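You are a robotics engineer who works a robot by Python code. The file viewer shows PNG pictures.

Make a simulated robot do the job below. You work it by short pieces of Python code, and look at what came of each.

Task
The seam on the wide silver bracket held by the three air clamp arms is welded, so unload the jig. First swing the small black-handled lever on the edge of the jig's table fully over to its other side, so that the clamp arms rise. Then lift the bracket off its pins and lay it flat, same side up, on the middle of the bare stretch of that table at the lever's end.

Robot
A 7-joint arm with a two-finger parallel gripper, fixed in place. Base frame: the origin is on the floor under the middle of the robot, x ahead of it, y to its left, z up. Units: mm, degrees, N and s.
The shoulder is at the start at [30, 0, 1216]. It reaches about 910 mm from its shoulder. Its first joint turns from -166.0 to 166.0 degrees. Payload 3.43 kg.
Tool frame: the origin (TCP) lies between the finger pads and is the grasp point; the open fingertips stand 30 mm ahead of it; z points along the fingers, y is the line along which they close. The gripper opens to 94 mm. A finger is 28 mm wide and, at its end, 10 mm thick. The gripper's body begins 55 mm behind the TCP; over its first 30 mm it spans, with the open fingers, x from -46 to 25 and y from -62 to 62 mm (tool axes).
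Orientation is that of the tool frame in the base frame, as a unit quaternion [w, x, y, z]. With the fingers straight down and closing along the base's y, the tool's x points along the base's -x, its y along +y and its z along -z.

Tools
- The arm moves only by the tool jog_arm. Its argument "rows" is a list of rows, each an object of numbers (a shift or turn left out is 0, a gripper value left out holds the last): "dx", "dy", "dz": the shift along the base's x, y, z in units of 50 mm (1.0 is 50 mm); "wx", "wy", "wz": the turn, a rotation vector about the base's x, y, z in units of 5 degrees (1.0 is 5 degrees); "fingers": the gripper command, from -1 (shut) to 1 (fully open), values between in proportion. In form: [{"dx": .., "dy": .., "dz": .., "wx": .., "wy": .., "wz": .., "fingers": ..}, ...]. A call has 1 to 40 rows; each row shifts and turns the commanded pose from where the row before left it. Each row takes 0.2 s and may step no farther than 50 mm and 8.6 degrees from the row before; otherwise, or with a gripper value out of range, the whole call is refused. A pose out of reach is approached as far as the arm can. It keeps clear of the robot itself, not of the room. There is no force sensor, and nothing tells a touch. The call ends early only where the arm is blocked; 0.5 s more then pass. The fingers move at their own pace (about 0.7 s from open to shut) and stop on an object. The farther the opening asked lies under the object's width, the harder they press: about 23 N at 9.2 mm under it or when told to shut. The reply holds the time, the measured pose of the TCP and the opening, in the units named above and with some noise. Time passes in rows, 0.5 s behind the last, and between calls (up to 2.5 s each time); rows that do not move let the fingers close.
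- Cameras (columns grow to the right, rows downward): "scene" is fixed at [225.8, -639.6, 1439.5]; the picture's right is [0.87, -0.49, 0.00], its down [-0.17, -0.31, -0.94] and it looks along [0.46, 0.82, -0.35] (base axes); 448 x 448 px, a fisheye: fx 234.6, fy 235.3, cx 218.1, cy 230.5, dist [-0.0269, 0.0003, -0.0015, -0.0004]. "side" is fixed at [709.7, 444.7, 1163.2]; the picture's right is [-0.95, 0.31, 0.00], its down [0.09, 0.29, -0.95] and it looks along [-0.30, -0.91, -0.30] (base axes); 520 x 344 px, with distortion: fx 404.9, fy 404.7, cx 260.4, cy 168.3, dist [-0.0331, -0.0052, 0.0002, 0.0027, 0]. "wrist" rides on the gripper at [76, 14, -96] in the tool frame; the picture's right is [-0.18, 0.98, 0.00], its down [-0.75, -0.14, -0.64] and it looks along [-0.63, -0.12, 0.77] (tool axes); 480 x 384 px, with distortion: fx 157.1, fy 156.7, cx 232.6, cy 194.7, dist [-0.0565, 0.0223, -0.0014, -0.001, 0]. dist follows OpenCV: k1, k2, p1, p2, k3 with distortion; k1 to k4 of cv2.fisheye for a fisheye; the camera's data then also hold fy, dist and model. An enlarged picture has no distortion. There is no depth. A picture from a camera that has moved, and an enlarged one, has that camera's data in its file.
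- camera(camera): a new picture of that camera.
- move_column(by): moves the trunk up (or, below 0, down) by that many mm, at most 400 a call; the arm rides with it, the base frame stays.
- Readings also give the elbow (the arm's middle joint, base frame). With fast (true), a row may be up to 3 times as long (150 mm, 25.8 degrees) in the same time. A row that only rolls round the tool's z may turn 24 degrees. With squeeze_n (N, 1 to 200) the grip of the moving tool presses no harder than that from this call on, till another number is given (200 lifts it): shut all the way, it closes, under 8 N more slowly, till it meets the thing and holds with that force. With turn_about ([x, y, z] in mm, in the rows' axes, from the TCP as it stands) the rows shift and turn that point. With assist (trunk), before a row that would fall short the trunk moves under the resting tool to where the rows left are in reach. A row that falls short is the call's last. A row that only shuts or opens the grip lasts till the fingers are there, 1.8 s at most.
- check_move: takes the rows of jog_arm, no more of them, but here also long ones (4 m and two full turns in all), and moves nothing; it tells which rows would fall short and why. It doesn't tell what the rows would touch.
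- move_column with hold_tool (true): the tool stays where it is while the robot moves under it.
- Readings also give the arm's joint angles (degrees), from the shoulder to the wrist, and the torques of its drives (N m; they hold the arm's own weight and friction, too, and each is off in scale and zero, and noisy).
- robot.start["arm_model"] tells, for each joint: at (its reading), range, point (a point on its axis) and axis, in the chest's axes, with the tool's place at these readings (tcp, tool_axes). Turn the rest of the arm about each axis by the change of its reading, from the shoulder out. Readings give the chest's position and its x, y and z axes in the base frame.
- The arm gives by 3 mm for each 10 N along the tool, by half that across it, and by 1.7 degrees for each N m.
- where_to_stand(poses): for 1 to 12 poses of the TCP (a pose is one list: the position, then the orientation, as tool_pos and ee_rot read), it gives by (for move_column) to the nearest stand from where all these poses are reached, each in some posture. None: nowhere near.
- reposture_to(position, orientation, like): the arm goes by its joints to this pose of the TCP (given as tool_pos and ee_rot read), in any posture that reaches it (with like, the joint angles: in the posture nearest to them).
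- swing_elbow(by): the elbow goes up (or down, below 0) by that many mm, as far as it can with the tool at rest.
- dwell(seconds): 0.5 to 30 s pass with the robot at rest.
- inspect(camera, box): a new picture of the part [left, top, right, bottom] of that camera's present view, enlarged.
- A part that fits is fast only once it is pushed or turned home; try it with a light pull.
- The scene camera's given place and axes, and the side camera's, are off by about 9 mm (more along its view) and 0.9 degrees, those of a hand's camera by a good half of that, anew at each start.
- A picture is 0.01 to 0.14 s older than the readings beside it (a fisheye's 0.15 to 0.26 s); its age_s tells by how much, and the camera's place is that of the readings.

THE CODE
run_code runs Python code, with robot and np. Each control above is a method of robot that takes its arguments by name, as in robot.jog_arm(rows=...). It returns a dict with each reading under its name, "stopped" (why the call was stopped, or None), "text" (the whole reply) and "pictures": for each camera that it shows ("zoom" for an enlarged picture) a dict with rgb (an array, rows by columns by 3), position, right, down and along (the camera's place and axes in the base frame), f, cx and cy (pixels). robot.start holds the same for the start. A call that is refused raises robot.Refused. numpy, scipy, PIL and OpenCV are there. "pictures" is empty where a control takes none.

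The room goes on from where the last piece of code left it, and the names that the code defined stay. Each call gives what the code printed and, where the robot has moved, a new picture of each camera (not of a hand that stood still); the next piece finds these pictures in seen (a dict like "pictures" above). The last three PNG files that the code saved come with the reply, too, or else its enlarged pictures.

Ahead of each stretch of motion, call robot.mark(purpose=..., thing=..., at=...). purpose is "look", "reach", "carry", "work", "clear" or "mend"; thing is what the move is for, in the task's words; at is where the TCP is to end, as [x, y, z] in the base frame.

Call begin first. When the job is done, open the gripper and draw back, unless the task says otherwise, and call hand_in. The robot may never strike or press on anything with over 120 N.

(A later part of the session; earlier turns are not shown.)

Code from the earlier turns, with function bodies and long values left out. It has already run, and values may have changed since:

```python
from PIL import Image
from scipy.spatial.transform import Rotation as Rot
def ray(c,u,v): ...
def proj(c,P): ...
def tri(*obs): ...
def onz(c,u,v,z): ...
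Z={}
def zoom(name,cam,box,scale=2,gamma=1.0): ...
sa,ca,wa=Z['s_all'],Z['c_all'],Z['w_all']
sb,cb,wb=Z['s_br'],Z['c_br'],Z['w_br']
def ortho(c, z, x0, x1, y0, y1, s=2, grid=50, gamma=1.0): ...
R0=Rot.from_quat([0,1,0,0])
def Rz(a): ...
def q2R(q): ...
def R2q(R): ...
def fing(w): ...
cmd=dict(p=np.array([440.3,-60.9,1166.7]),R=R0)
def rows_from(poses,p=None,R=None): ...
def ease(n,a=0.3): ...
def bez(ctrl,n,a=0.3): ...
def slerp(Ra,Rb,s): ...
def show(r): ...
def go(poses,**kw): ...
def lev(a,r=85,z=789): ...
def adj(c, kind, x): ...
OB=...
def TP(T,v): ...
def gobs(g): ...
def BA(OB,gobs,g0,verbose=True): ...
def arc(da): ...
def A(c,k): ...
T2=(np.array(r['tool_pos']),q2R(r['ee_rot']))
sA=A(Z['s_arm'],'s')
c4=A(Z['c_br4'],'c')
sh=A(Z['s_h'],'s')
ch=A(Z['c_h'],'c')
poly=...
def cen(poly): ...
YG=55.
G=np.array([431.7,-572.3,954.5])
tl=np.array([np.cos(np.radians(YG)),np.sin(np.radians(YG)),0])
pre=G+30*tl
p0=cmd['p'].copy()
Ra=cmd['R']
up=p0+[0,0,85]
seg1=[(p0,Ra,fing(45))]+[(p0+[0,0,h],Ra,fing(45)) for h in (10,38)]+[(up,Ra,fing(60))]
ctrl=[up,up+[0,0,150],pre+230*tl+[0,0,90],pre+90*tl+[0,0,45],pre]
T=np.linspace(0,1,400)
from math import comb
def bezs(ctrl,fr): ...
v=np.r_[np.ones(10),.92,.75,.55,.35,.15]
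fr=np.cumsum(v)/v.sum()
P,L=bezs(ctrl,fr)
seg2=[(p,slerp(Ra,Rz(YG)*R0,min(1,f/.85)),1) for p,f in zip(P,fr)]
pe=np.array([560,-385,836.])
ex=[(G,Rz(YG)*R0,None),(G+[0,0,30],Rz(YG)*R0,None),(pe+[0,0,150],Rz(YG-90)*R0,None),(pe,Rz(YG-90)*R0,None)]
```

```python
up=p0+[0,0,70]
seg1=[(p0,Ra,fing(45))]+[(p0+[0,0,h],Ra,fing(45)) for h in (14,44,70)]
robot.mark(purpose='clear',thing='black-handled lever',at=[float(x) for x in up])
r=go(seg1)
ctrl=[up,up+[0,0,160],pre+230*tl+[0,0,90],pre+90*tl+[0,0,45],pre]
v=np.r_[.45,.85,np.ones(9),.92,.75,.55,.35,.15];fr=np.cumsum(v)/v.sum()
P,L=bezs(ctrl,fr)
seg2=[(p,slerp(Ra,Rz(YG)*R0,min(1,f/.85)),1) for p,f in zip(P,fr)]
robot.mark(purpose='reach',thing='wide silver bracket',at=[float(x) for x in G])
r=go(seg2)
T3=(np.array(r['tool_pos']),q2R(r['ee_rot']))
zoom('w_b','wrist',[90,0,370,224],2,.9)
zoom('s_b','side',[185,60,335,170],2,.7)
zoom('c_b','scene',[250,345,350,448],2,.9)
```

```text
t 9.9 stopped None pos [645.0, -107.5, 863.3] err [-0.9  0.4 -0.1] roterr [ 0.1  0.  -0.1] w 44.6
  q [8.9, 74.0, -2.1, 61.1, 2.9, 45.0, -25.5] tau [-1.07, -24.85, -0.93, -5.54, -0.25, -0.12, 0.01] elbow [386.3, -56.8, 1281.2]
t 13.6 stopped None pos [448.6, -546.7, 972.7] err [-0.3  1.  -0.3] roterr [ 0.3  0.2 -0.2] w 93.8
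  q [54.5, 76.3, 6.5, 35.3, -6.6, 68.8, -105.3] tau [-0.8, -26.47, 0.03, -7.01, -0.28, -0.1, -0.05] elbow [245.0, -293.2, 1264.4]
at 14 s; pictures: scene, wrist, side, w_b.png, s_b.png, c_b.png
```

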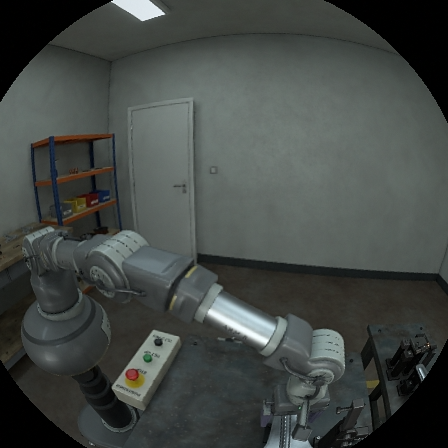

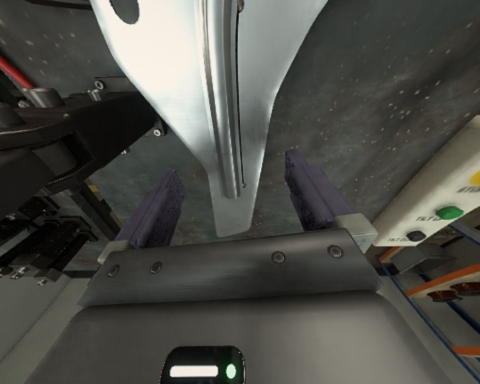

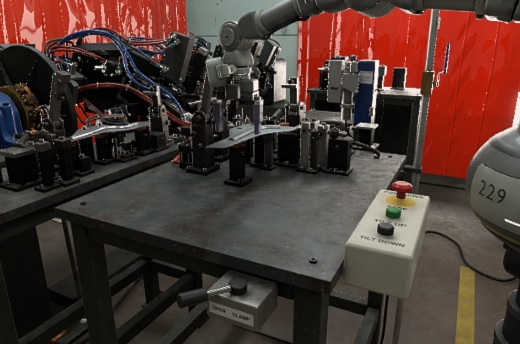

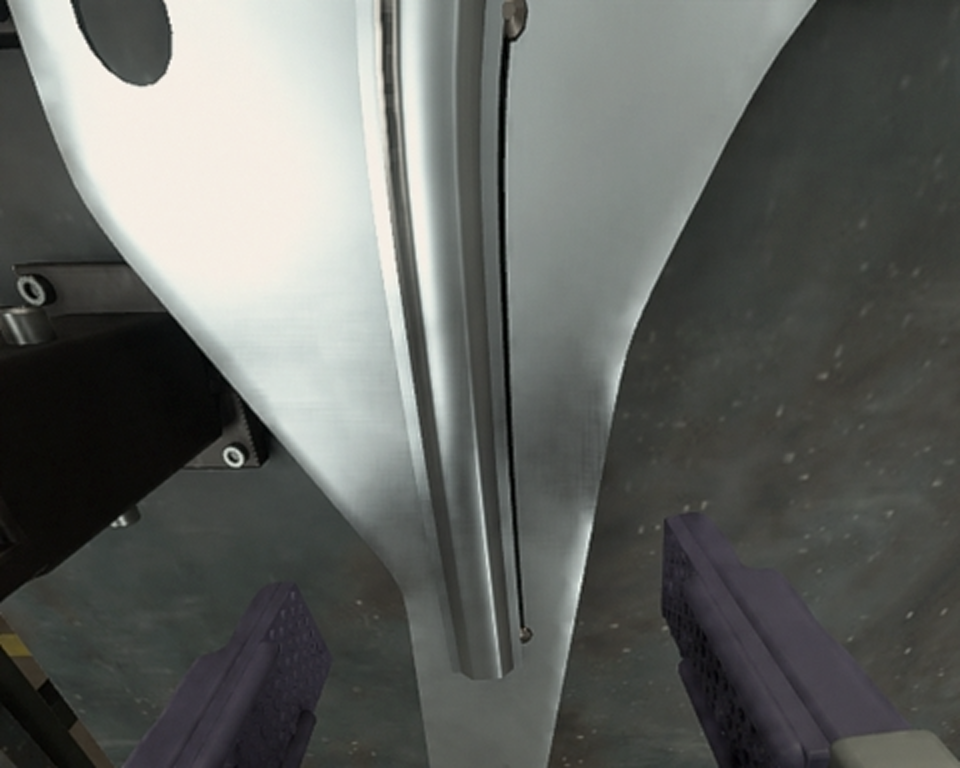

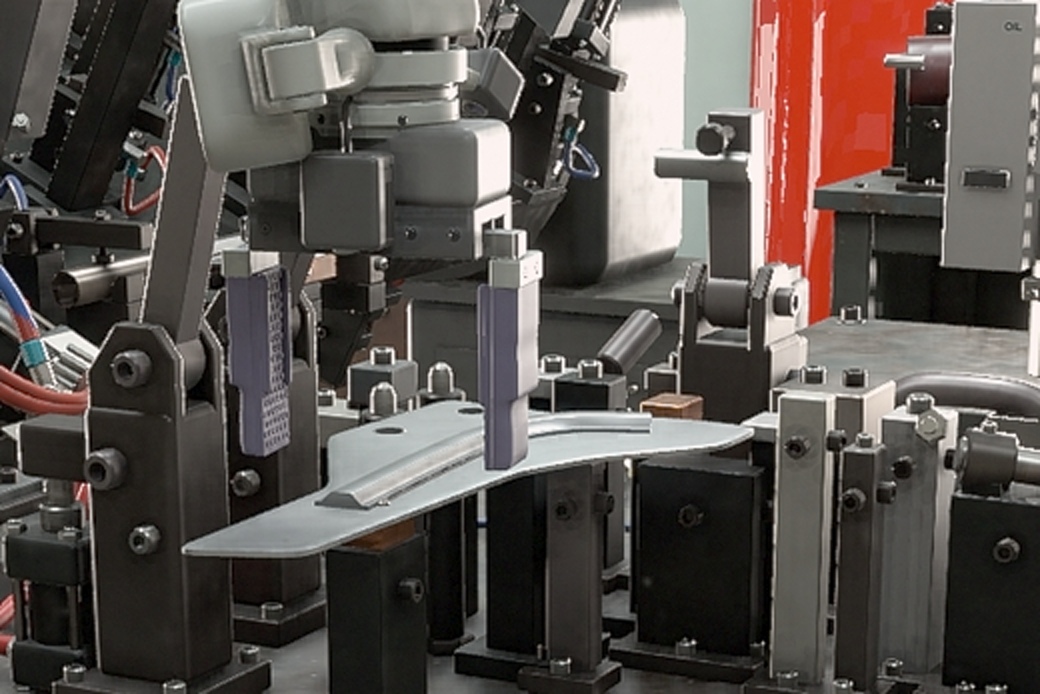

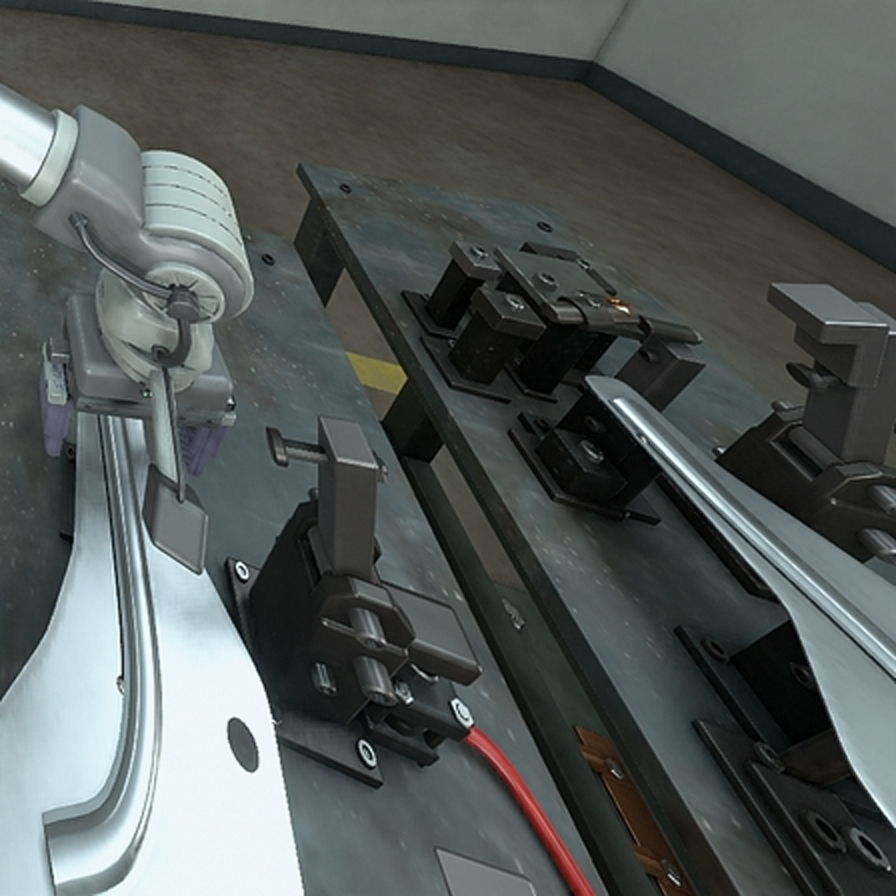

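```python
zoom('s_c','side',[222,108,277,145],2,.8)
zoom('w_c','wrist',[200,150,300,230],2,.9)
Image.fromarray(ortho(A(Z['w_b'],'w'),930,340,500,-670,-510,s=6,grid=20)).save('o1.png')
```

```text
at 14 s; pictures: s_c.png, w_c.png, o1.png
```

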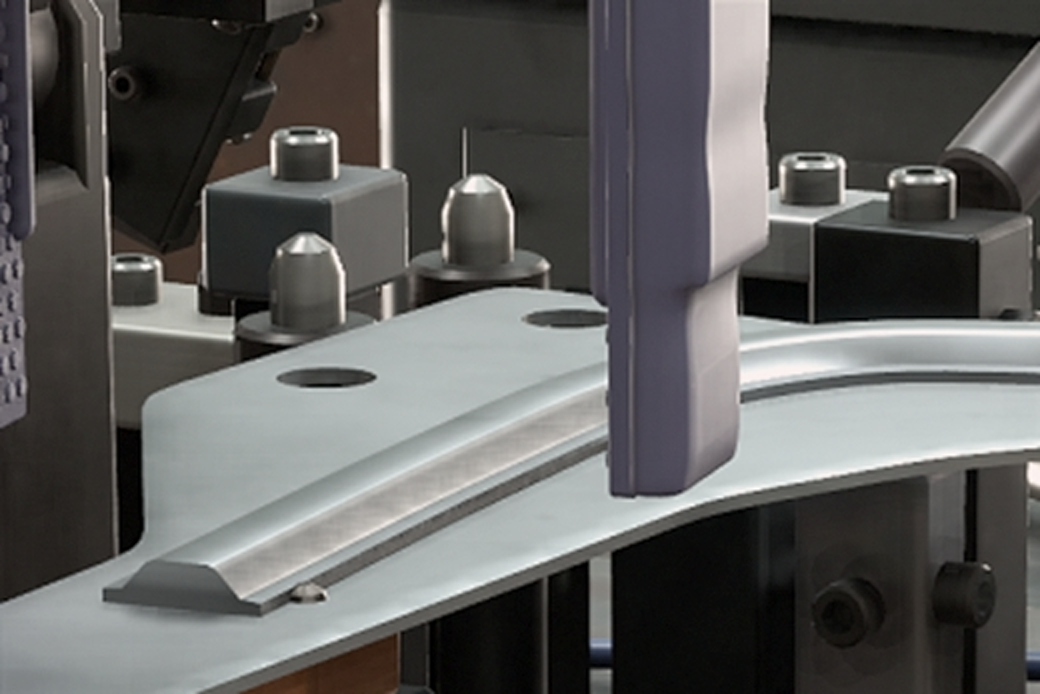

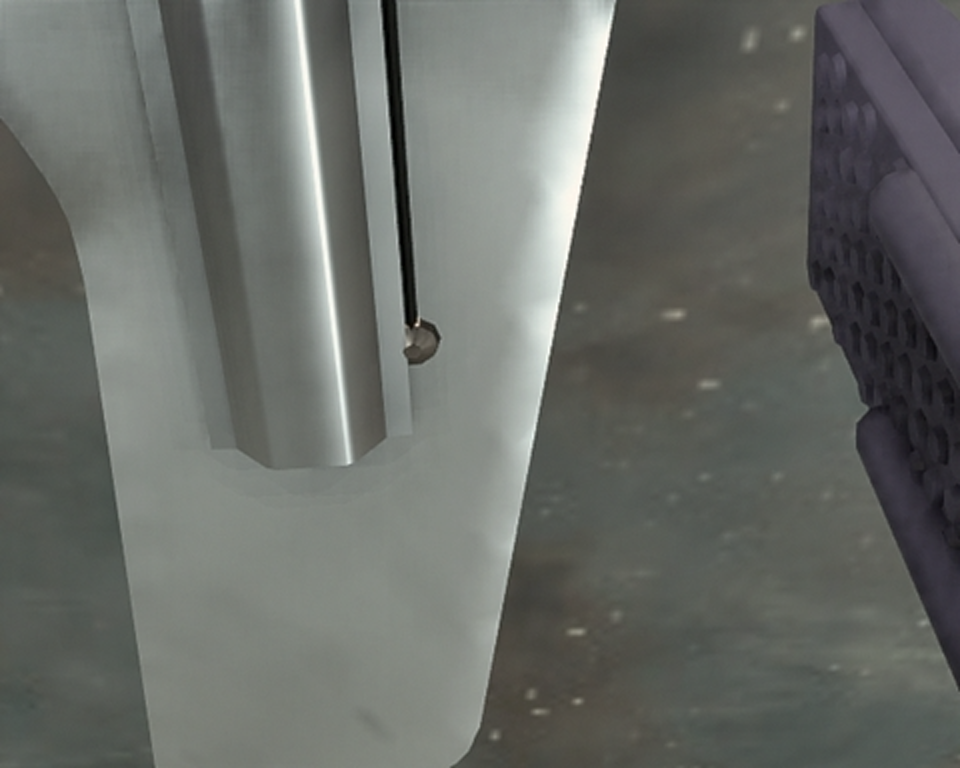

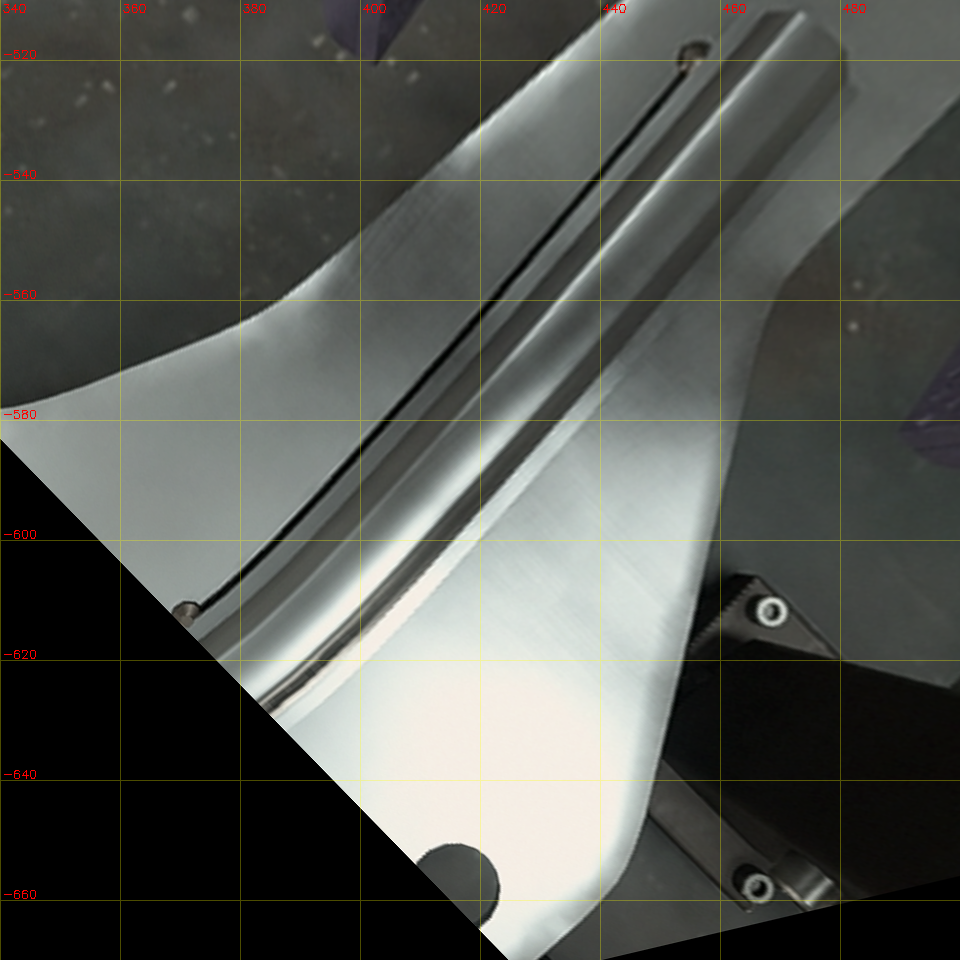

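```python
sc_,wc_,wb2=Z['s_c'],Z['w_c'],Z['w_b']
OB['weld1']+= [('s',sc_,308,594,3),('w',wc_,418,341,4)]
OB['weld2']+= [('w',wb2,515,18,3)]
OB['ribA']=[('s',sc_,261,604,3),('c',Z['c_rib'],311,287,6),('w',wc_,411,433,4),('w',wb,386,440,3)]
OB['ribB']=[('s',sc_,104,590,3),('c',Z['c_rib'],524,334,8),('w',wc_,211,448,4)]
OB['ribT1']=[('s',sc_,215,567,4),('c',Z['c_rib'],380,277,6),('w',wc_,352,464,5)]
OB['ribT2']=[('s',sc_,148,562,4),('c',Z['c_rib'],461,295,6),('w',wc_,272,468,5)]
OB['hole1']+=[('s',sc_,327,377,3)]
OB['cb1']=[('w',wb2,233,456,2),('c',Z['c_e'],809,622,4)]
def gobs2(g):
    a,b1,b2,z,hw=g
    return gobs(g)+[('s',sc_,612,496,5,TP(T3,[-hw,48.4,30])),('s',Z['s_b'],411,237,2,TP(T3,[-a,b1,z])),('s',Z['s_b'],454,236,2,TP(T3,[-a,b2,z])),
      ('w',wc_,816,12,6,TP(T3,[hw,48.4,30])),('w',wc_,809,282,6,TP(T3,[-hw,48.4,30])),('w',wb2,296,585,3,TP(T3,[hw,-48.4,30]))]
CAL,PT=BA(OB,gobs2,[23,21.5,39,-65,12.5])
for k in PT: print(k,PT[k])
zt=PT['hole1'][2]
wv=A(wb2,'w')
for nm,uv in dict(L1=(633,335),L2=(610,420),L3=(575,625),R1=(110,243),R2=(270,432),R3=(375,553)).items():
    p=onz(wv,*uv,zt);print(nm,p,(Rz(YG)*R0).inv().apply(p-G))
s5=A(Z['s_b'],'s')
pl_=[onz(s5,u,v,zt) for u,v in [(183,550),(300,552),(490,477),(560,460),(722,441),(753,430),(700,421),(535,412),(500,405),(445,402),(385,416),(332,434),(329,485)]]
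print(np.array(pl_))
```

```text
[[-3.46, -2.06, 0.2, 0.13, -0.01, 0.05], [-0.69, -3.85, -3.59, 0.39, 0.62, 0.23], [2.25, -4.28, 6.96, -0.06, -0.24, -0.15]] [ 24.6  21.6  39.3 -64.   13.9] 21.972082065780562
  res ribB c [-4.5 -0.9]
  res ribT1 c [-3.2  0. ]
  res g s [-7.5 -0.2]
  res g s [ 4.4 -0.1]
  res g w [5.  1.7]
  res g w [-2.4 -6.7]
  res g w [-3.7 -8.4]
  res g w [-6.8 -4.5]
hub [ 565.6 -128.2  780.4]
end [592.8 -26.9 784. ]
st [581.7 -69.4 779.2]
cA [547.7 -78.9 761.8]
cB [ 615.2 -145.8  761.8]
bolt1 [ 438.3 -107.2  813.4]
bolt2 [ 834.2 -502.6  813.3]
corner1 [438.4 -45.3 807.3]
weld1 [ 455.4 -520.3  929.5]
ribA [ 464.3 -511.9  930.5]
ribB [ 482.2 -527.1  930.6]
weld2 [ 370.5 -612.8  930.2]
nut1 [ 442.4 -583.2  983.3]
hole1 [ 414.8 -659.1  929.4]
tiltdown [312.2 -91.3 862.9]
stop [ 193.4 -208.7  887.9]
ribT1 [ 469.5 -516.5  935.2]
ribT2 [ 476.9 -522.4  935. ]
cb1 [ 524.3 -624.6  830. ]
L1 [ 382.9 -562.8  929.4] [20.2 45.4 25.1]
L2 [ 397.  -552.4  929.4] [ 3.6 39.8 25.1]
L3 [ 441.4 -512.   929.4] [-55.   26.7  25.1]
R1 [ 446.1 -650.1  929.4] [ 55.5 -56.4  25.1]
R2 [ 456.1 -609.4  929.4] [ 16.4 -41.3  25.1]
R3 [ 464.8 -571.8  929.4] [-19.4 -26.8  25.1]
[[ 546.4 -471.9  929.4]
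 [ 505.6 -455.1  929.4]
 [ 400.4 -553.4  929.4]
 [ 361.7 -575.6  929.4]
 [ 280.1 -590.2  929.4]
 [ 257.4 -608.1  929.4]
 [ 272.6 -634.9  929.4]
 [ 338.6 -679.2  929.4]
 [ 349.1 -700.7  929.4]
 [ 371.9 -716.2  929.4]
 [ 408.3 -692.4  929.4]
 [ 441.9 -660.2  929.4]
 [ 468.3 -560.2  929.4]]
at 14 s; pictures: none, as the robot has not moved
```

```python
RG=Rz(YG)*R0
G2=G+RG.apply([2,1.2,0]);G2[2]=953.3
cmd['p']=cmd['p']+np.array([-0.4,0.8,-0.2])
P,_=bez([cmd['p'],G2+14*tl+[0,0,2],G2],5)
robot.mark(purpose='reach',thing='wide silver bracket',at=[float(x) for x in G2])
r=go([(p,RG,1) for p in P]+[(G2,RG,-1)])
T4=(np.array(r['tool_pos']),q2R(r['ee_rot']));tau4=r['joint torques']
zoom('w_g','wrist',[130,90,330,250],2,.9)
zoom('s_g','side',[200,85,310,158],2,.7)
```

```text
t 17.0 stopped None pos [430.1, -573.6, 953.3] err [ 0.5 -0.3  0. ] roterr [0.4 0.1 0.1] w 82.2
  q [56.3, 84.7, 6.7, 21.0, -6.6, 74.7, -109.0] tau [-0.16, -28.79, 0.05, -7.67, -0.36, 0.16, 0.01] elbow [237.1, -302.5, 1211.5]
at 17 s; pictures: scene, wrist, side, w_g.png, s_g.png
```

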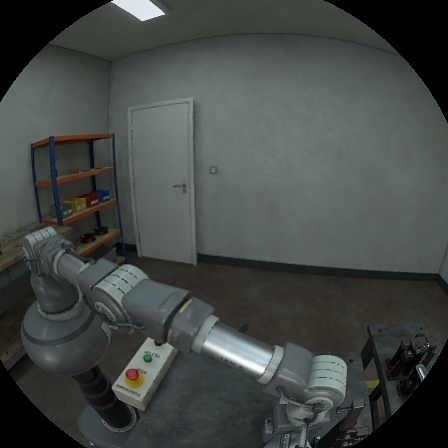

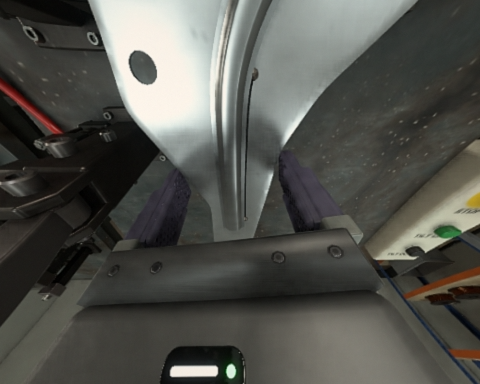

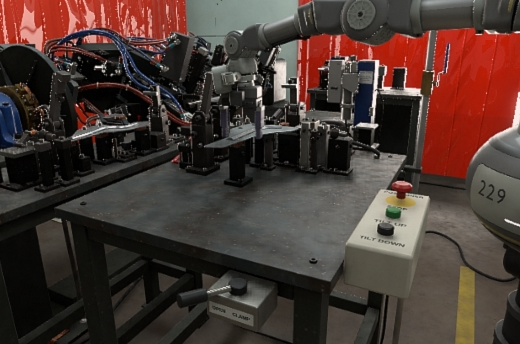

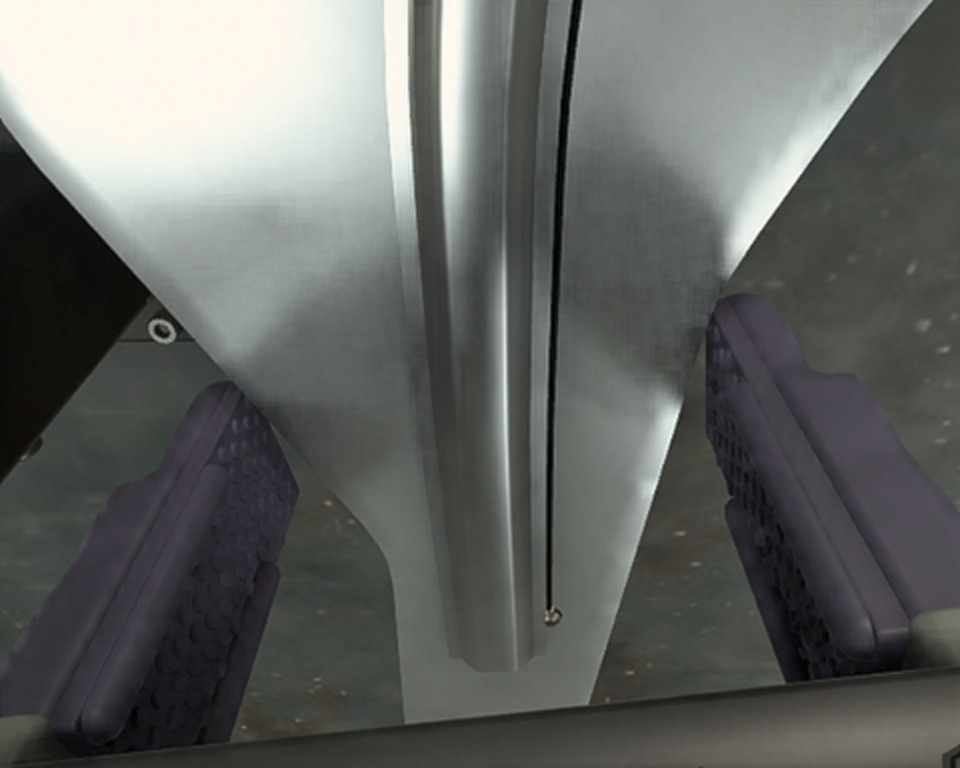

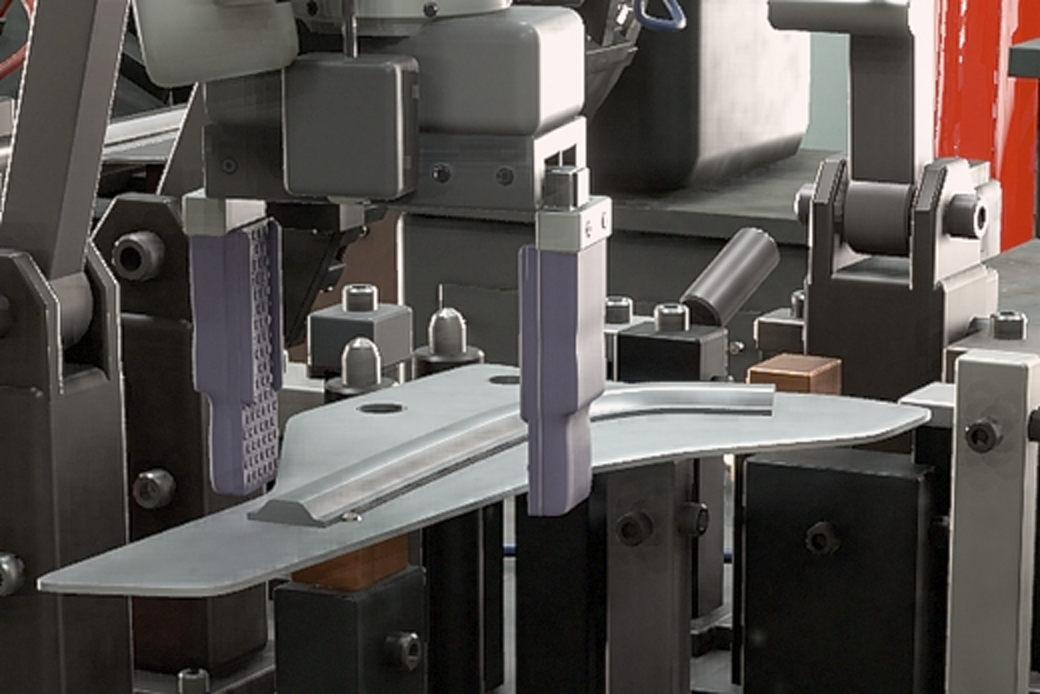

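```python
PLACE=np.array([560.,-387.,838.])
robot.mark(purpose='carry',thing='wide silver bracket',at=[float(x) for x in PLACE])
r=go([(G2+[0,0,22*t],RG,-1) for t in ease(5,.4)])
T5=(np.array(r['tool_pos']),q2R(r['ee_rot']))
zoom('w_g2','wrist',[130,90,330,250],2,.9)
zoom('s_g2','side',[200,85,310,158],2,.7)
```

```text
t 18.5 stopped None pos [428.1, -573.8, 977.0] err [-1.5 -0.5  1.7] roterr [-0.1 -0.1  0. ] w 0.0
  q [56.6, 79.9, 6.5, 27.1, -6.8, 73.0, -108.5] tau [-1.05, -27.22, 0.26, -6.87, -0.17, -0.07, -0.07] elbow [233.5, -300.8, 1244.0]
at 19 s; pictures: scene, wrist, side, w_g2.png, s_g2.png
```

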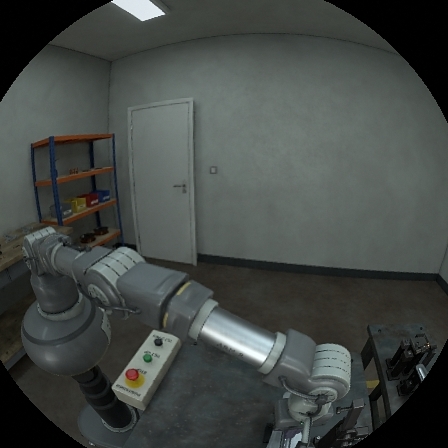

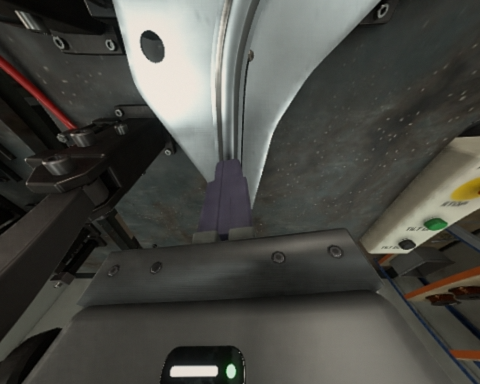

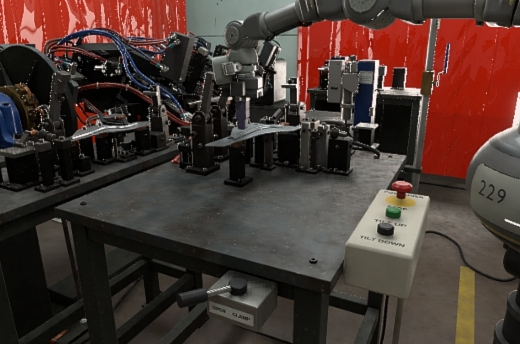

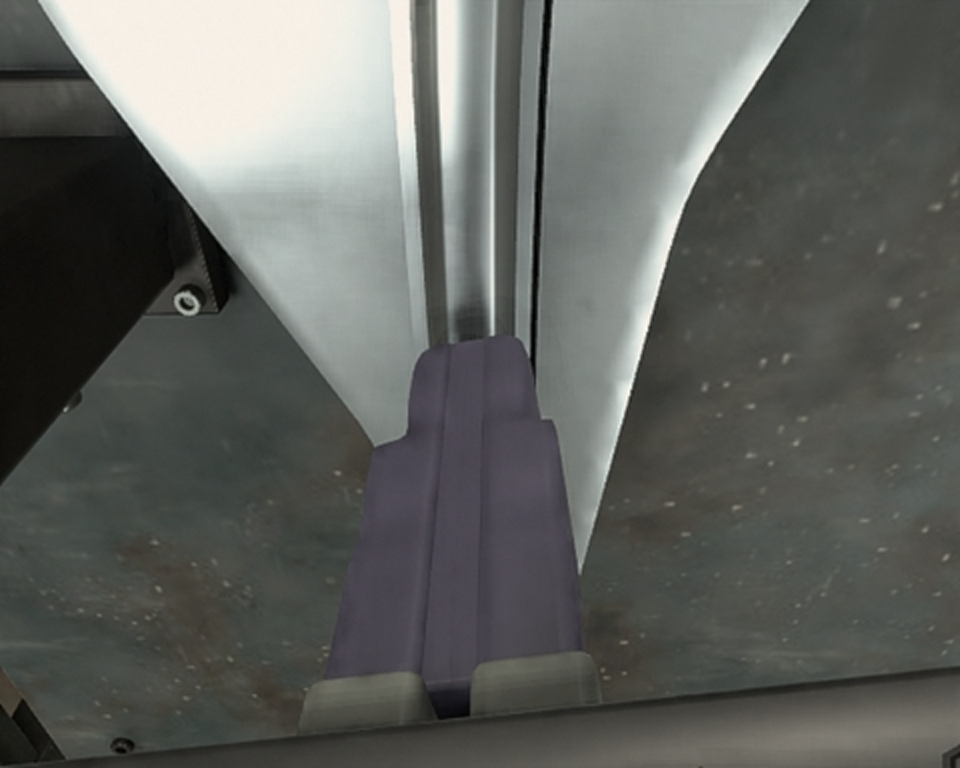

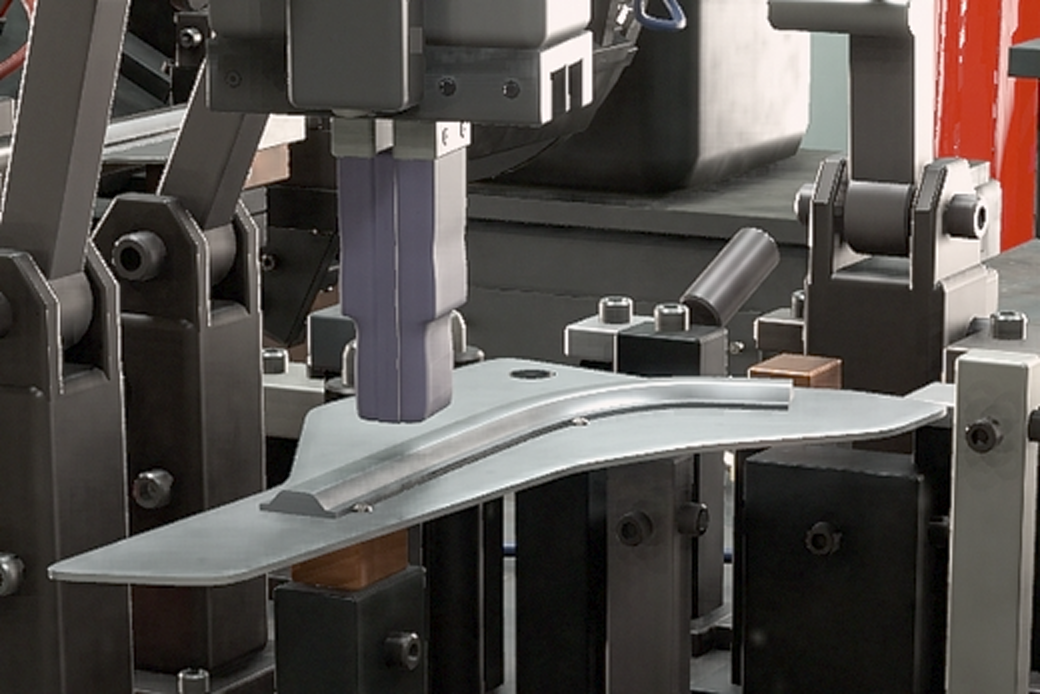

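```python
W5=seen['wrist']
zoom('s_g3','side',[240,112,310,158],2,.6)
zoom('w_g3','wrist',[90,0,400,150],2,.9)
Image.fromarray(ortho(A(W5,'w'),930,280,520,-720,-500,s=4,grid=20)).save('o1.png')
```

```text
at 19 s; pictures: s_g3.png, w_g3.png, o1.png
```

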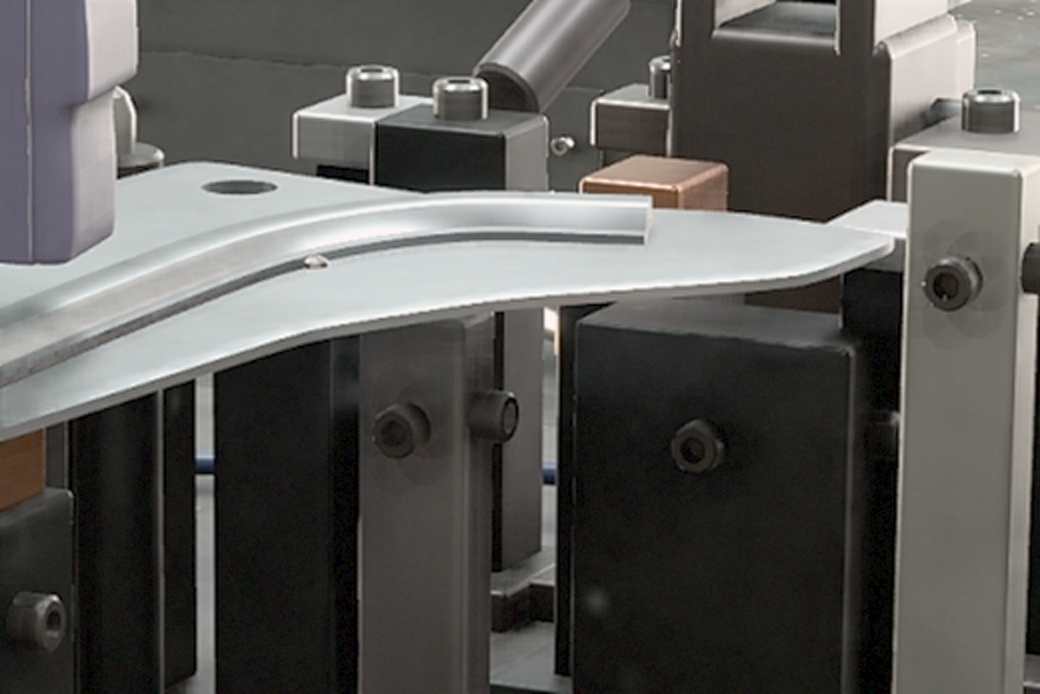

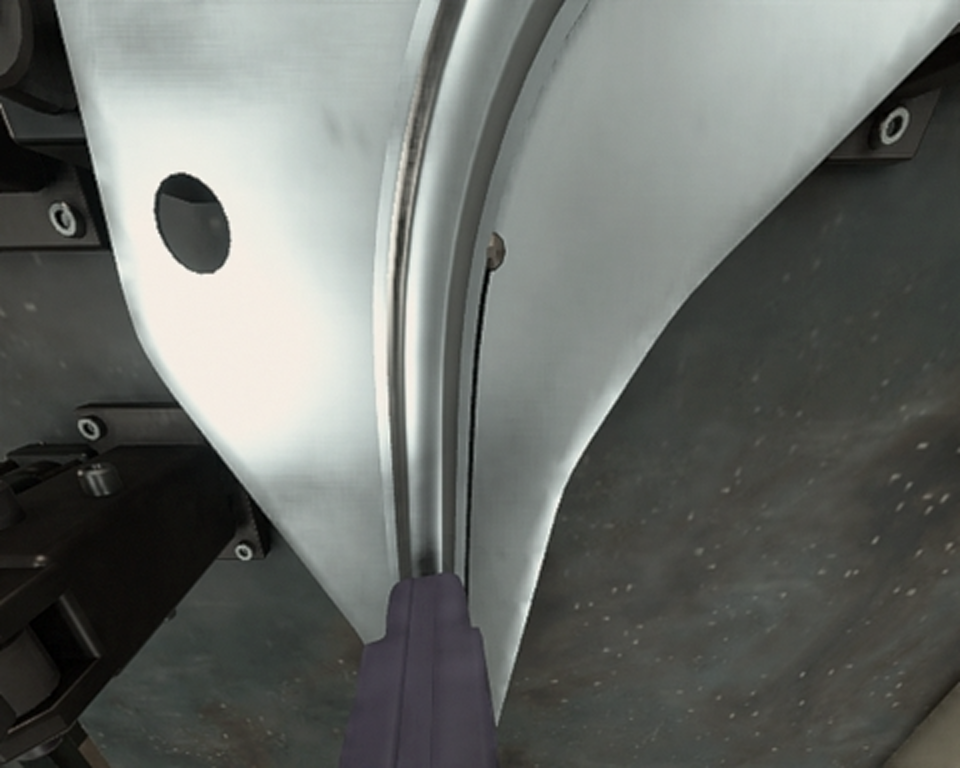

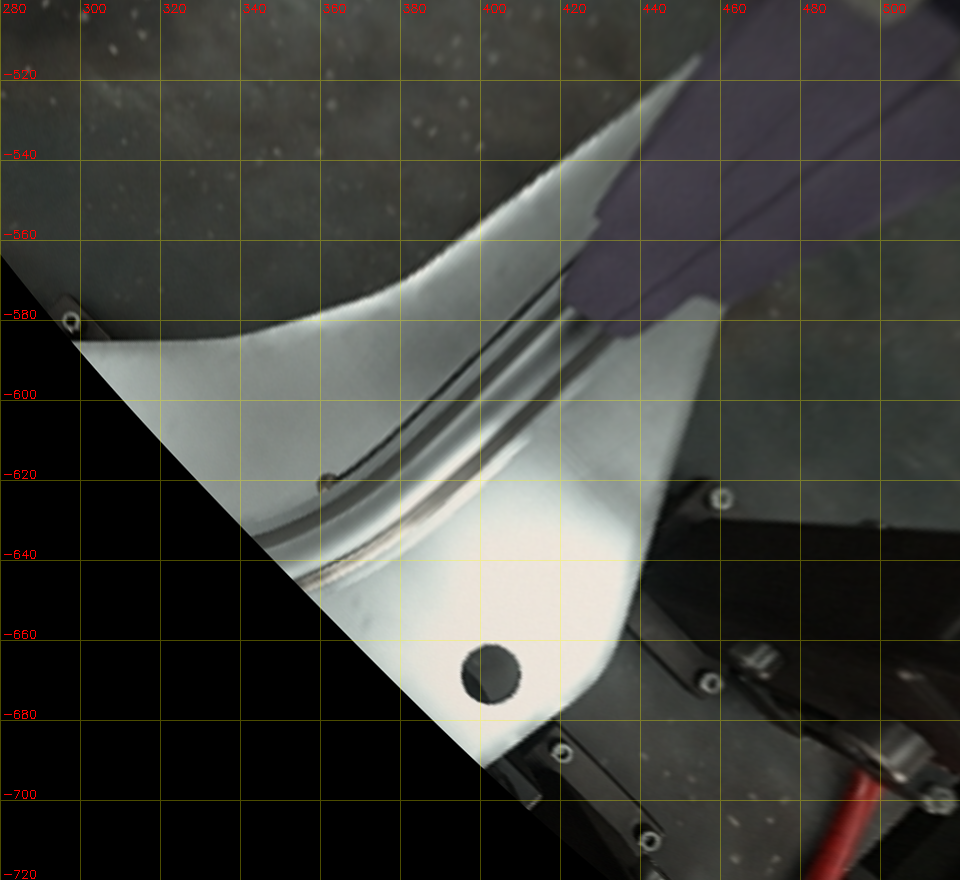

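```python
wg=A(Z['w_g'],'w');sg=A(Z['s_g'],'s');sg2=A(Z['s_g2'],'s');wg3=A(Z['w_g3'],'w');sg3=A(Z['s_g3'],'s')
print('weld1 before',PT['weld1'],'after close',tri((wg,552,617),(sg,351,517)))
print('hole before',PT['hole1'],onz(A(sc_,'s'),327,377,929.4),'after close',onz(sg,383,408,929.4))
print('weld2 now',tri((wg3,494,250),(sg3,316,262)),'before',PT['weld2'])
print('hole now',onz(wg3,192,225,929.4))
print('weld1 now',onz(sg2,362,509,929.5),'tip',onz(sg2,50,572,929.3),onz(sg,38,583,929.3),'wing',onz(sg2,945,409,929.3),onz(sg,930,412,929.3))
print('hole2',onz(sg2,532,373,929.3))
zoom('s_u','side',[205,120,335,206],2,.5)
zoom('s_u2','side',[225,135,290,178],2,.45)
```

```text
weld1 before [ 455.4 -520.3  929.5] after close (array([ 457.5, -524.9,  929.5]), array([0.2, 0.2]))
hole before [ 414.8 -659.1  929.4] [ 415.  -658.8  929.4] after close [ 410.7 -661.2  929.4]
weld2 now (array([ 361.2, -620.7,  930. ]), array([0.3, 0.3])) before [ 370.5 -612.8  930.2]
hole now [ 402.8 -668.7  929.4]
weld1 now [ 452.1 -532.7  929.5] tip [ 545.2 -491.   929.3] [ 550.2 -480.7  929.3] wing [ 249.1 -606.2  929.3] [ 255.1 -603.6  929.3]
hole2 [ 351.  -699.5  929.3]
at 19 s; pictures: s_u.png, s_u2.png
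```

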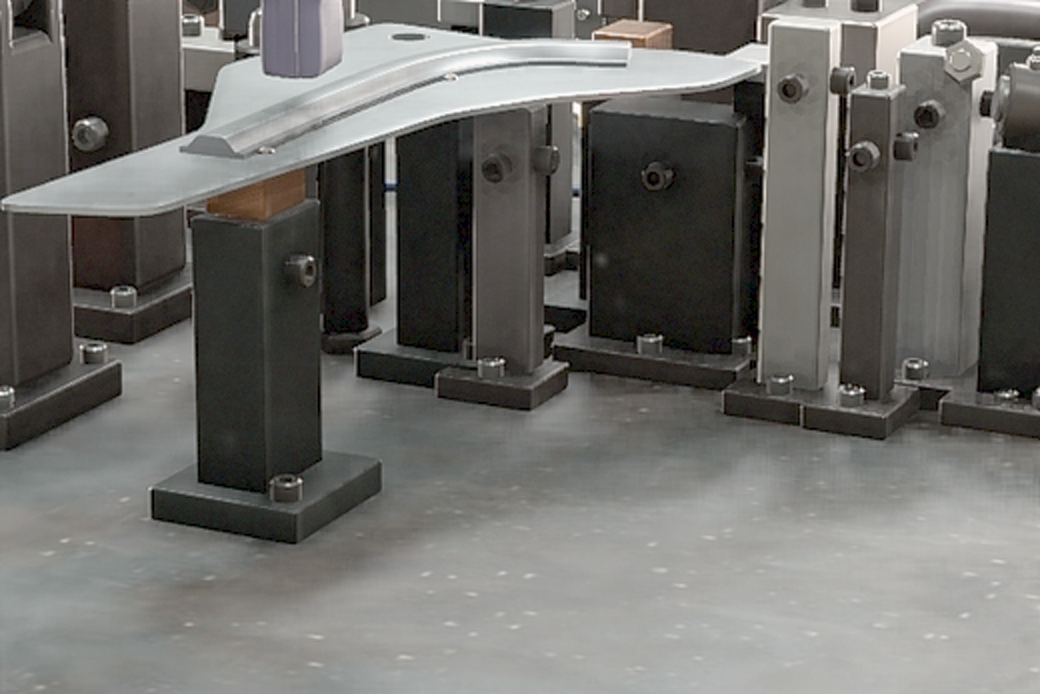

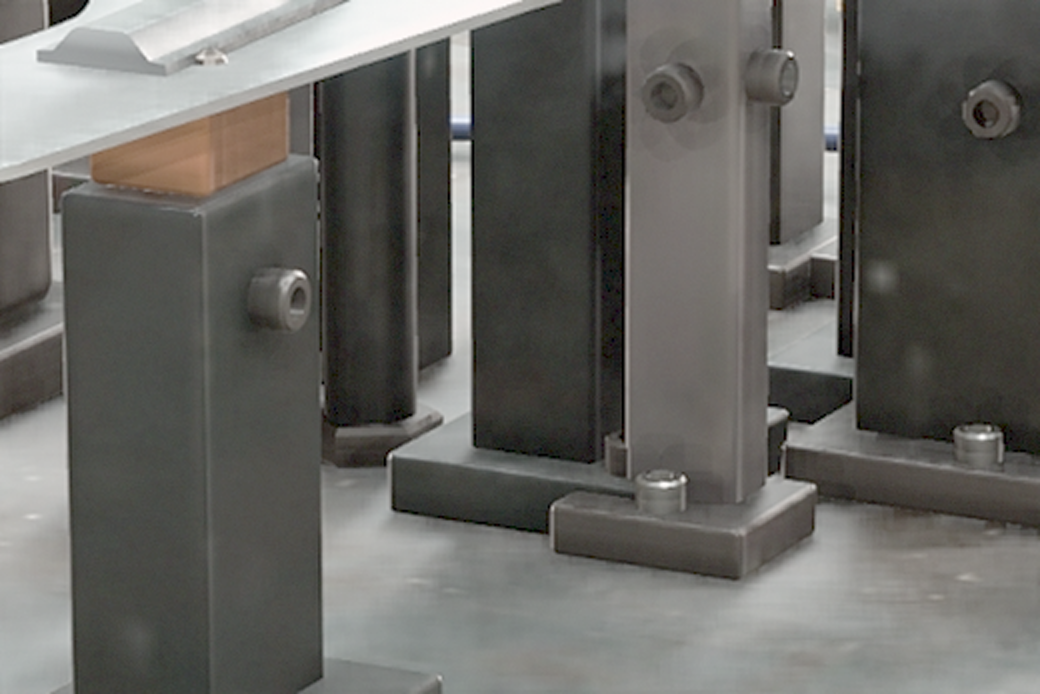

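```python
su=A(Z['s_u'],'s');su2=A(Z['s_u2'],'s');cA_=A(ca,'c')
ZT=807.3
print('base heights: front',onz(su,297,541,ZT),onz(su,297,513,ZT+12), onz(su,150,518,ZT),onz(su,381,487,ZT))
for nm,uv in dict(front_near=(266,492),front_l=(198,484),front_r=(322,461),grey_near=(530,378),grey_l=(476,371),grey_r=(543,366),blk_l=(397,344),blk_near=(462,352),big_l=(588,336),big_r=(740,353),white_l=(760,383),white_r=(826,390),small_l=(840,395),small_near=(878,401),small_r=(893,391)).items():
    print(nm,onz(su,*uv,ZT+12))
print('round',onz(su,346,334,ZT+7))
print('small bolt',tri((su,879,76),(cA_,185,997)))
print('white top',tri((su,803,22),(cA_,230,1030)))
print('small side bolt',tri((su,862,156),(cA_,197,963)))
# plate outline now
old=np.array([(505,-459),(546,-477),(470,-557),(446,-650),(441,-661),(408,-692),(372,-716),(349,-701),(338,-679),(272,-635),(257,-610),(283,-586),(343,-578),(384,-562)],float)
def now(p): p=np.atleast_2d(p); return (Rz(-2.9).apply(np.c_[p[:,:2]-[370.5,-612.8],np.zeros(len(p))]))[:,:2]+[361.2,-620.7]
poly=now(old);print(poly,cen(poly))
zoom('c_n','scene',[225,385,345,448],2,.8)
```

```text
base heights: front [ 451.9 -503.7  807.3] [ 453.5 -497.1  819.3] [ 491.8 -540.2  807.3] [ 410.5 -546.1  807.3]
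front_near [ 457.6 -519.9  819.3]
front_l [ 476.6 -534.6  819.3]
front_r [ 431.5 -544.5  819.3]
grey_near [ 333.9 -611.3  819.3]
grey_l [ 349.6 -625.6  819.3]
grey_r [ 324.3 -623.8  819.3]
blk_l [ 366.7 -667.7  819.3]
blk_near [ 346.8 -650.1  819.3]
big_l [ 294.9 -655.1  819.3]
big_r [ 249.2 -616.4  819.3]
white_l [ 257.2 -579.4  819.3]
white_r [ 238.2 -564.2  819.3]
small_l [ 236.  -557.2  819.3]
small_near [ 226.2 -546.5  819.3]
small_r [ 216.  -555.6  819.3]
round [ 376.2 -702.8  814.3]
small bolt (array([ 225.6, -556.3,  934.3]), array([0.4, 0.4]))
white top (array([ 244.4, -580.1,  950. ]), array([0.2, 0.2]))
small side bolt (array([ 236.3, -545.6,  909.1]), array([0.2, 0.2]))
[[ 503.3 -473.9]
 [ 543.3 -494. ]
 [ 463.4 -570. ]
 [ 434.7 -661.7]
 [ 429.2 -672.4]
 [ 394.6 -701.7]
 [ 357.5 -723.8]
 [ 335.3 -707.7]
 [ 325.4 -685.2]
 [ 261.7 -637.9]
 [ 248.  -612.2]
 [ 275.2 -589.5]
 [ 335.5 -584.6]
 [ 377.3 -570.6]] (np.float64(26510.500000000044), array([ 388.2, -607.9]))
at 19 s; pictures: c_n.png
```

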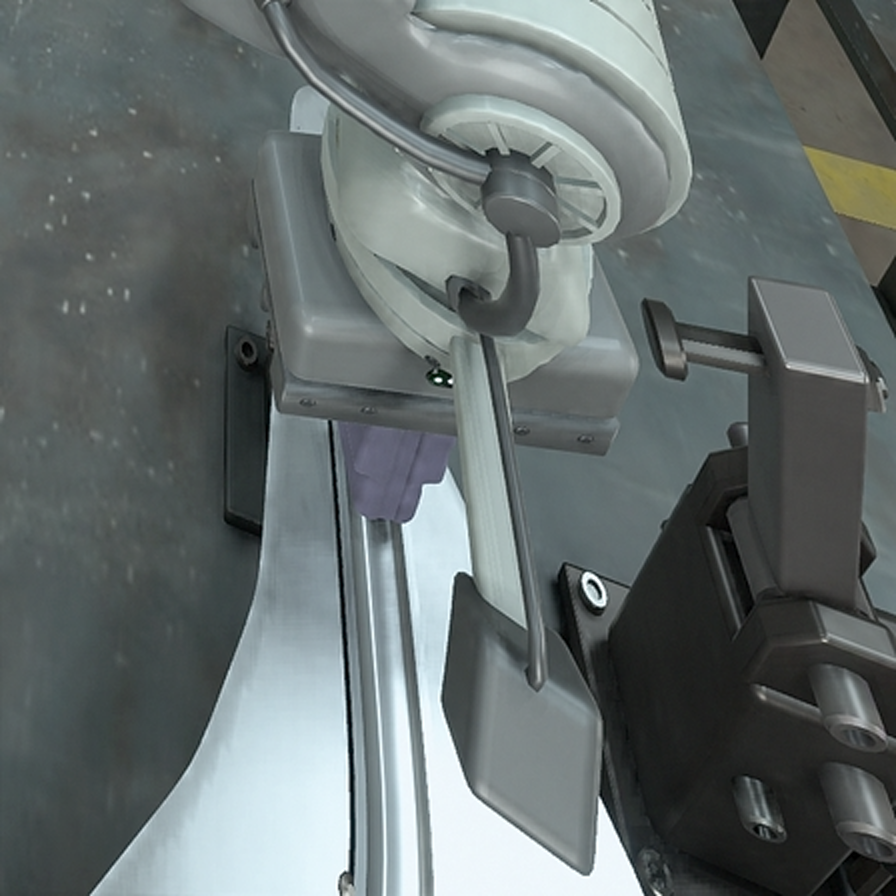

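```python
def H(az,p=0,roll=0):
    a=np.radians(az);p=np.radians(p);d=np.array([np.cos(a),np.sin(a),0]);Zv=np.array([0,0,1.])
    z=d*np.cos(p)-Zv*np.sin(p);y=-Zv*np.cos(p)-d*np.sin(p);x=np.cross(y,z)
    return Rot.from_matrix(np.stack([x,y,z],1))*Rot.from_euler('z',roll,degrees=True)
print(np.degrees((H(-35,90)*RG.inv()).magnitude()))
def boxpts(x,y,z,st=6):
    g=[np.linspace(a,b,max(2,int((b-a)/st)+1)) for a,b in (x,y,z)]
    P=np.stack(np.meshgrid(*g,indexing='ij'),-1).reshape(-1,3)
    m=np.zeros(len(P),bool)
    for i,(a,b) in enumerate((x,y,z)): m|=np.isclose(P[:,i],a)|np.isclose(P[:,i],b)
    return P[m]
def hand(w):
    h=w/2
    return dict(fl=np.r_[boxpts((-14,14),(h,h+10),(5,30),3),boxpts((-15,15),(h,h+15),(-55,5))],fu=np.r_[boxpts((-14,14),(-h-10,-h),(5,30),3),boxpts((-15,15),(-h-15,-h),(-55,5))],
     body=np.r_[boxpts((-25,25),(-49,49),(-99,-55)),boxpts((-46,-25),(-19,19),(-97,-55))],cam=np.r_[boxpts((66,106),(-3,33),(-133,-91)),boxpts((30,70),(-5,20),(-135,-108))],
     hous=boxpts((-104,-30),(-64,20),(-168,-88)),wrist=boxpts((-52,52),(-52,52),(-255,-125),10))
def pdist(P,poly,z0,z1):
    poly=np.array(poly,float);a=poly;b=np.roll(poly,-1,0);Q=P[:,None,:2]
    t=np.clip(((Q-a)*(b-a)).sum(-1)/((b-a)**2).sum(-1),0,1);d=np.linalg.norm(Q-a-t[...,None]*(b-a),axis=-1).min(1)
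    with np.errstate(divide='ignore',invalid='ignore'):
        ins=(((a[:,1]>Q[...,1])!=(b[:,1]>Q[...,1]))&(Q[...,0]<(b[:,0]-a[:,0])*(Q[...,1]-a[:,1])/(b[:,1]-a[:,1])+a[:,0])).sum(1)%2==1
    dz=np.maximum(z0-P[:,2],P[:,2]-z1)
    return np.where(ins,dz,np.hypot(d,np.maximum(dz,0)))
def sq(x,y,a,b=None):
    b=b or a;n=np.array([.7096,.7046]);e=np.array([.7046,-.7096]);return [np.array([x,y])+i*a*n+j*b*e for i,j in((1,1),(1,-1),(-1,-1),(-1,1))]
ENV=dict(table=([(438.4,-45.3),(889,-499),(200,-1190),(-250,-735)],700,ZT),front=(sq(454,-539.5,19,20),ZT,926.5),fbase=(sq(451,-543,30,30),ZT,826),grey=(sq(337,-624,11),ZT,926),blk=(sq(345,-672,18),ZT,926),
  small=(sq(228,-554,13),ZT,936),white=(sq(244,-580,14),ZT,951),cyl=(sq(170,-555,35),ZT,935),pad1=(sq(483,-621,10,10),1053,1074),arm1=(sq(508,-647,11,24),960,1092),clamp1=(sq(520,-662,25,30),ZT,1000),
  arm2=(sq(398,-705,22,22),1030,1105),ctl=([(391,-82),(190,-283),(112,-205),(313,-4)],760,892))
PL=dict(plate=(poly,927,929.4),rib=(now(np.array([(464,-512),(482,-527),(385,-630),(335,-650),(300,-636),(306,-616),(340,-627),(371,-614)])),929,935.2))
def clear(p,R,w,env):
    out=[]
    for k,P in hand(w).items():
        W=p+R.apply(P)
        for n,e in env.items(): out.append((round(float(pdist(W,*e).min()),1),k,n))
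    return sorted(out)[:3]
AZ=-68.;dv=np.array([np.cos(np.radians(AZ)),np.sin(np.radians(AZ)),0])
COM=np.array([388.2,-608.5,928.2]);G3=COM-45*dv;G3[2]=928.8
pre3=G3-52*dv
print(G3,pre3,clear(G3,H(AZ),36,{**ENV,**PL}))
cmd['p']=np.array([429.0,-573.5,975.8])
N=16;f=ease(N,.2)
ctrl=[cmd['p'],cmd['p']+[-45,45,8],pre3+[-3,8,50],pre3]
P,L=bezs(ctrl,f)
seg=[(p,H(-35-33*(1-(1-t)**2.3),90*(1-t)),fing(36)) for p,t in zip(P,f)]
for p,R,_ in seg: print(p,clear(p,R,36,{**ENV,**PL}))
rows=rows_from(seg+[(G3,H(AZ),None)])
print([round(5*np.linalg.norm([r['wx'],r['wy'],r['wz']]),1) for r in rows])
print(robot.check_move(rows=rows)['text'])
```

```text
3.5083546492674376e-15
[ 371.3 -566.8  928.8] [ 351.9 -518.6  928.8] [(11.6, 'fu', 'rib'), (16.2, 'fl', 'plate'), (17.4, 'cam', 'small')]
[ 427.4 -571.9  976.1] [(11.1, 'fl', 'rib'), (12.2, 'fu', 'rib'), (15.8, 'body', 'pad1')]
[ 422.9 -567.5  976.8] [(13.3, 'fl', 'rib'), (13.7, 'fu', 'rib'), (14.7, 'fl', 'plate')]
[ 416.4 -561.4  977.7] [(13.3, 'fl', 'plate'), (17.0, 'fu', 'rib'), (18.1, 'fl', 'rib')]
[ 409.5 -555.   978.4] [(13.8, 'fl', 'plate'), (20.6, 'fu', 'rib'), (21.1, 'fl', 'front')]
[ 402.4 -548.8  978.8] [(15.6, 'fl', 'plate'), (23.1, 'fl', 'front'), (24.2, 'fu', 'rib')]
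[ 395.1 -542.8  978.8] [(17.5, 'fl', 'plate'), (26.2, 'fl', 'front'), (27.6, 'fu', 'rib')]
[ 387.7 -537.   978.2] [(20.1, 'fl', 'plate'), (30.2, 'fl', 'front'), (31.5, 'fu', 'rib')]
[ 380.2 -531.4  976.8] [(23.1, 'fl', 'plate'), (34.7, 'fl', 'front'), (36.2, 'fu', 'rib')]
[ 372.7 -526.3  974.2] [(26.2, 'fl', 'plate'), (39.5, 'fl', 'front'), (40.2, 'fu', 'plate')]
[ 365.5 -521.9  969.9] [(28.7, 'fl', 'plate'), (40.8, 'fu', 'plate'), (44.0, 'fl', 'front')]
[ 359.4 -518.7  963.5] [(30.3, 'fl', 'plate'), (40.4, 'fu', 'plate'), (47.7, 'fl', 'front')]
[ 355.  -517.   955.3] [(30.7, 'fl', 'plate'), (38.6, 'fu', 'plate'), (50.2, 'fl', 'front')]
[ 352.6 -516.8  946.2] [(29.8, 'fl', 'plate'), (35.7, 'fu', 'plate'), (50.3, 'fu', 'rib')]
[ 351.7 -517.4  937.4] [(29.1, 'fl', 'plate'), (29.4, 'wrist', 'ctl'), (32.7, 'fu', 'plate')]
[ 351.8 -518.2  931.1] [(24.4, 'wrist', 'ctl'), (29.0, 'fl', 'plate'), (30.5, 'fu', 'plate')]
[ 351.9 -518.6  928.8] [(26.0, 'wrist', 'ctl'), (29.1, 'fl', 'plate'), (29.7, 'fu', 'plate')]
[np.float64(2.1), np.float64(5.6), np.float64(7.7), np.float64(7.9), np.float64(7.6), np.float64(7.4), np.float64(7.2), np.float64(7.0), np.float64(6.9), np.float64(6.8), np.float64(6.7), np.float64(6.6), np.float64(6.6), np.float64(6.2), np.float64(4.4), np.float64(1.6), np.float64(0.0)]
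every row is in reach
at 19 s; pictures: scene, wrist, side
```

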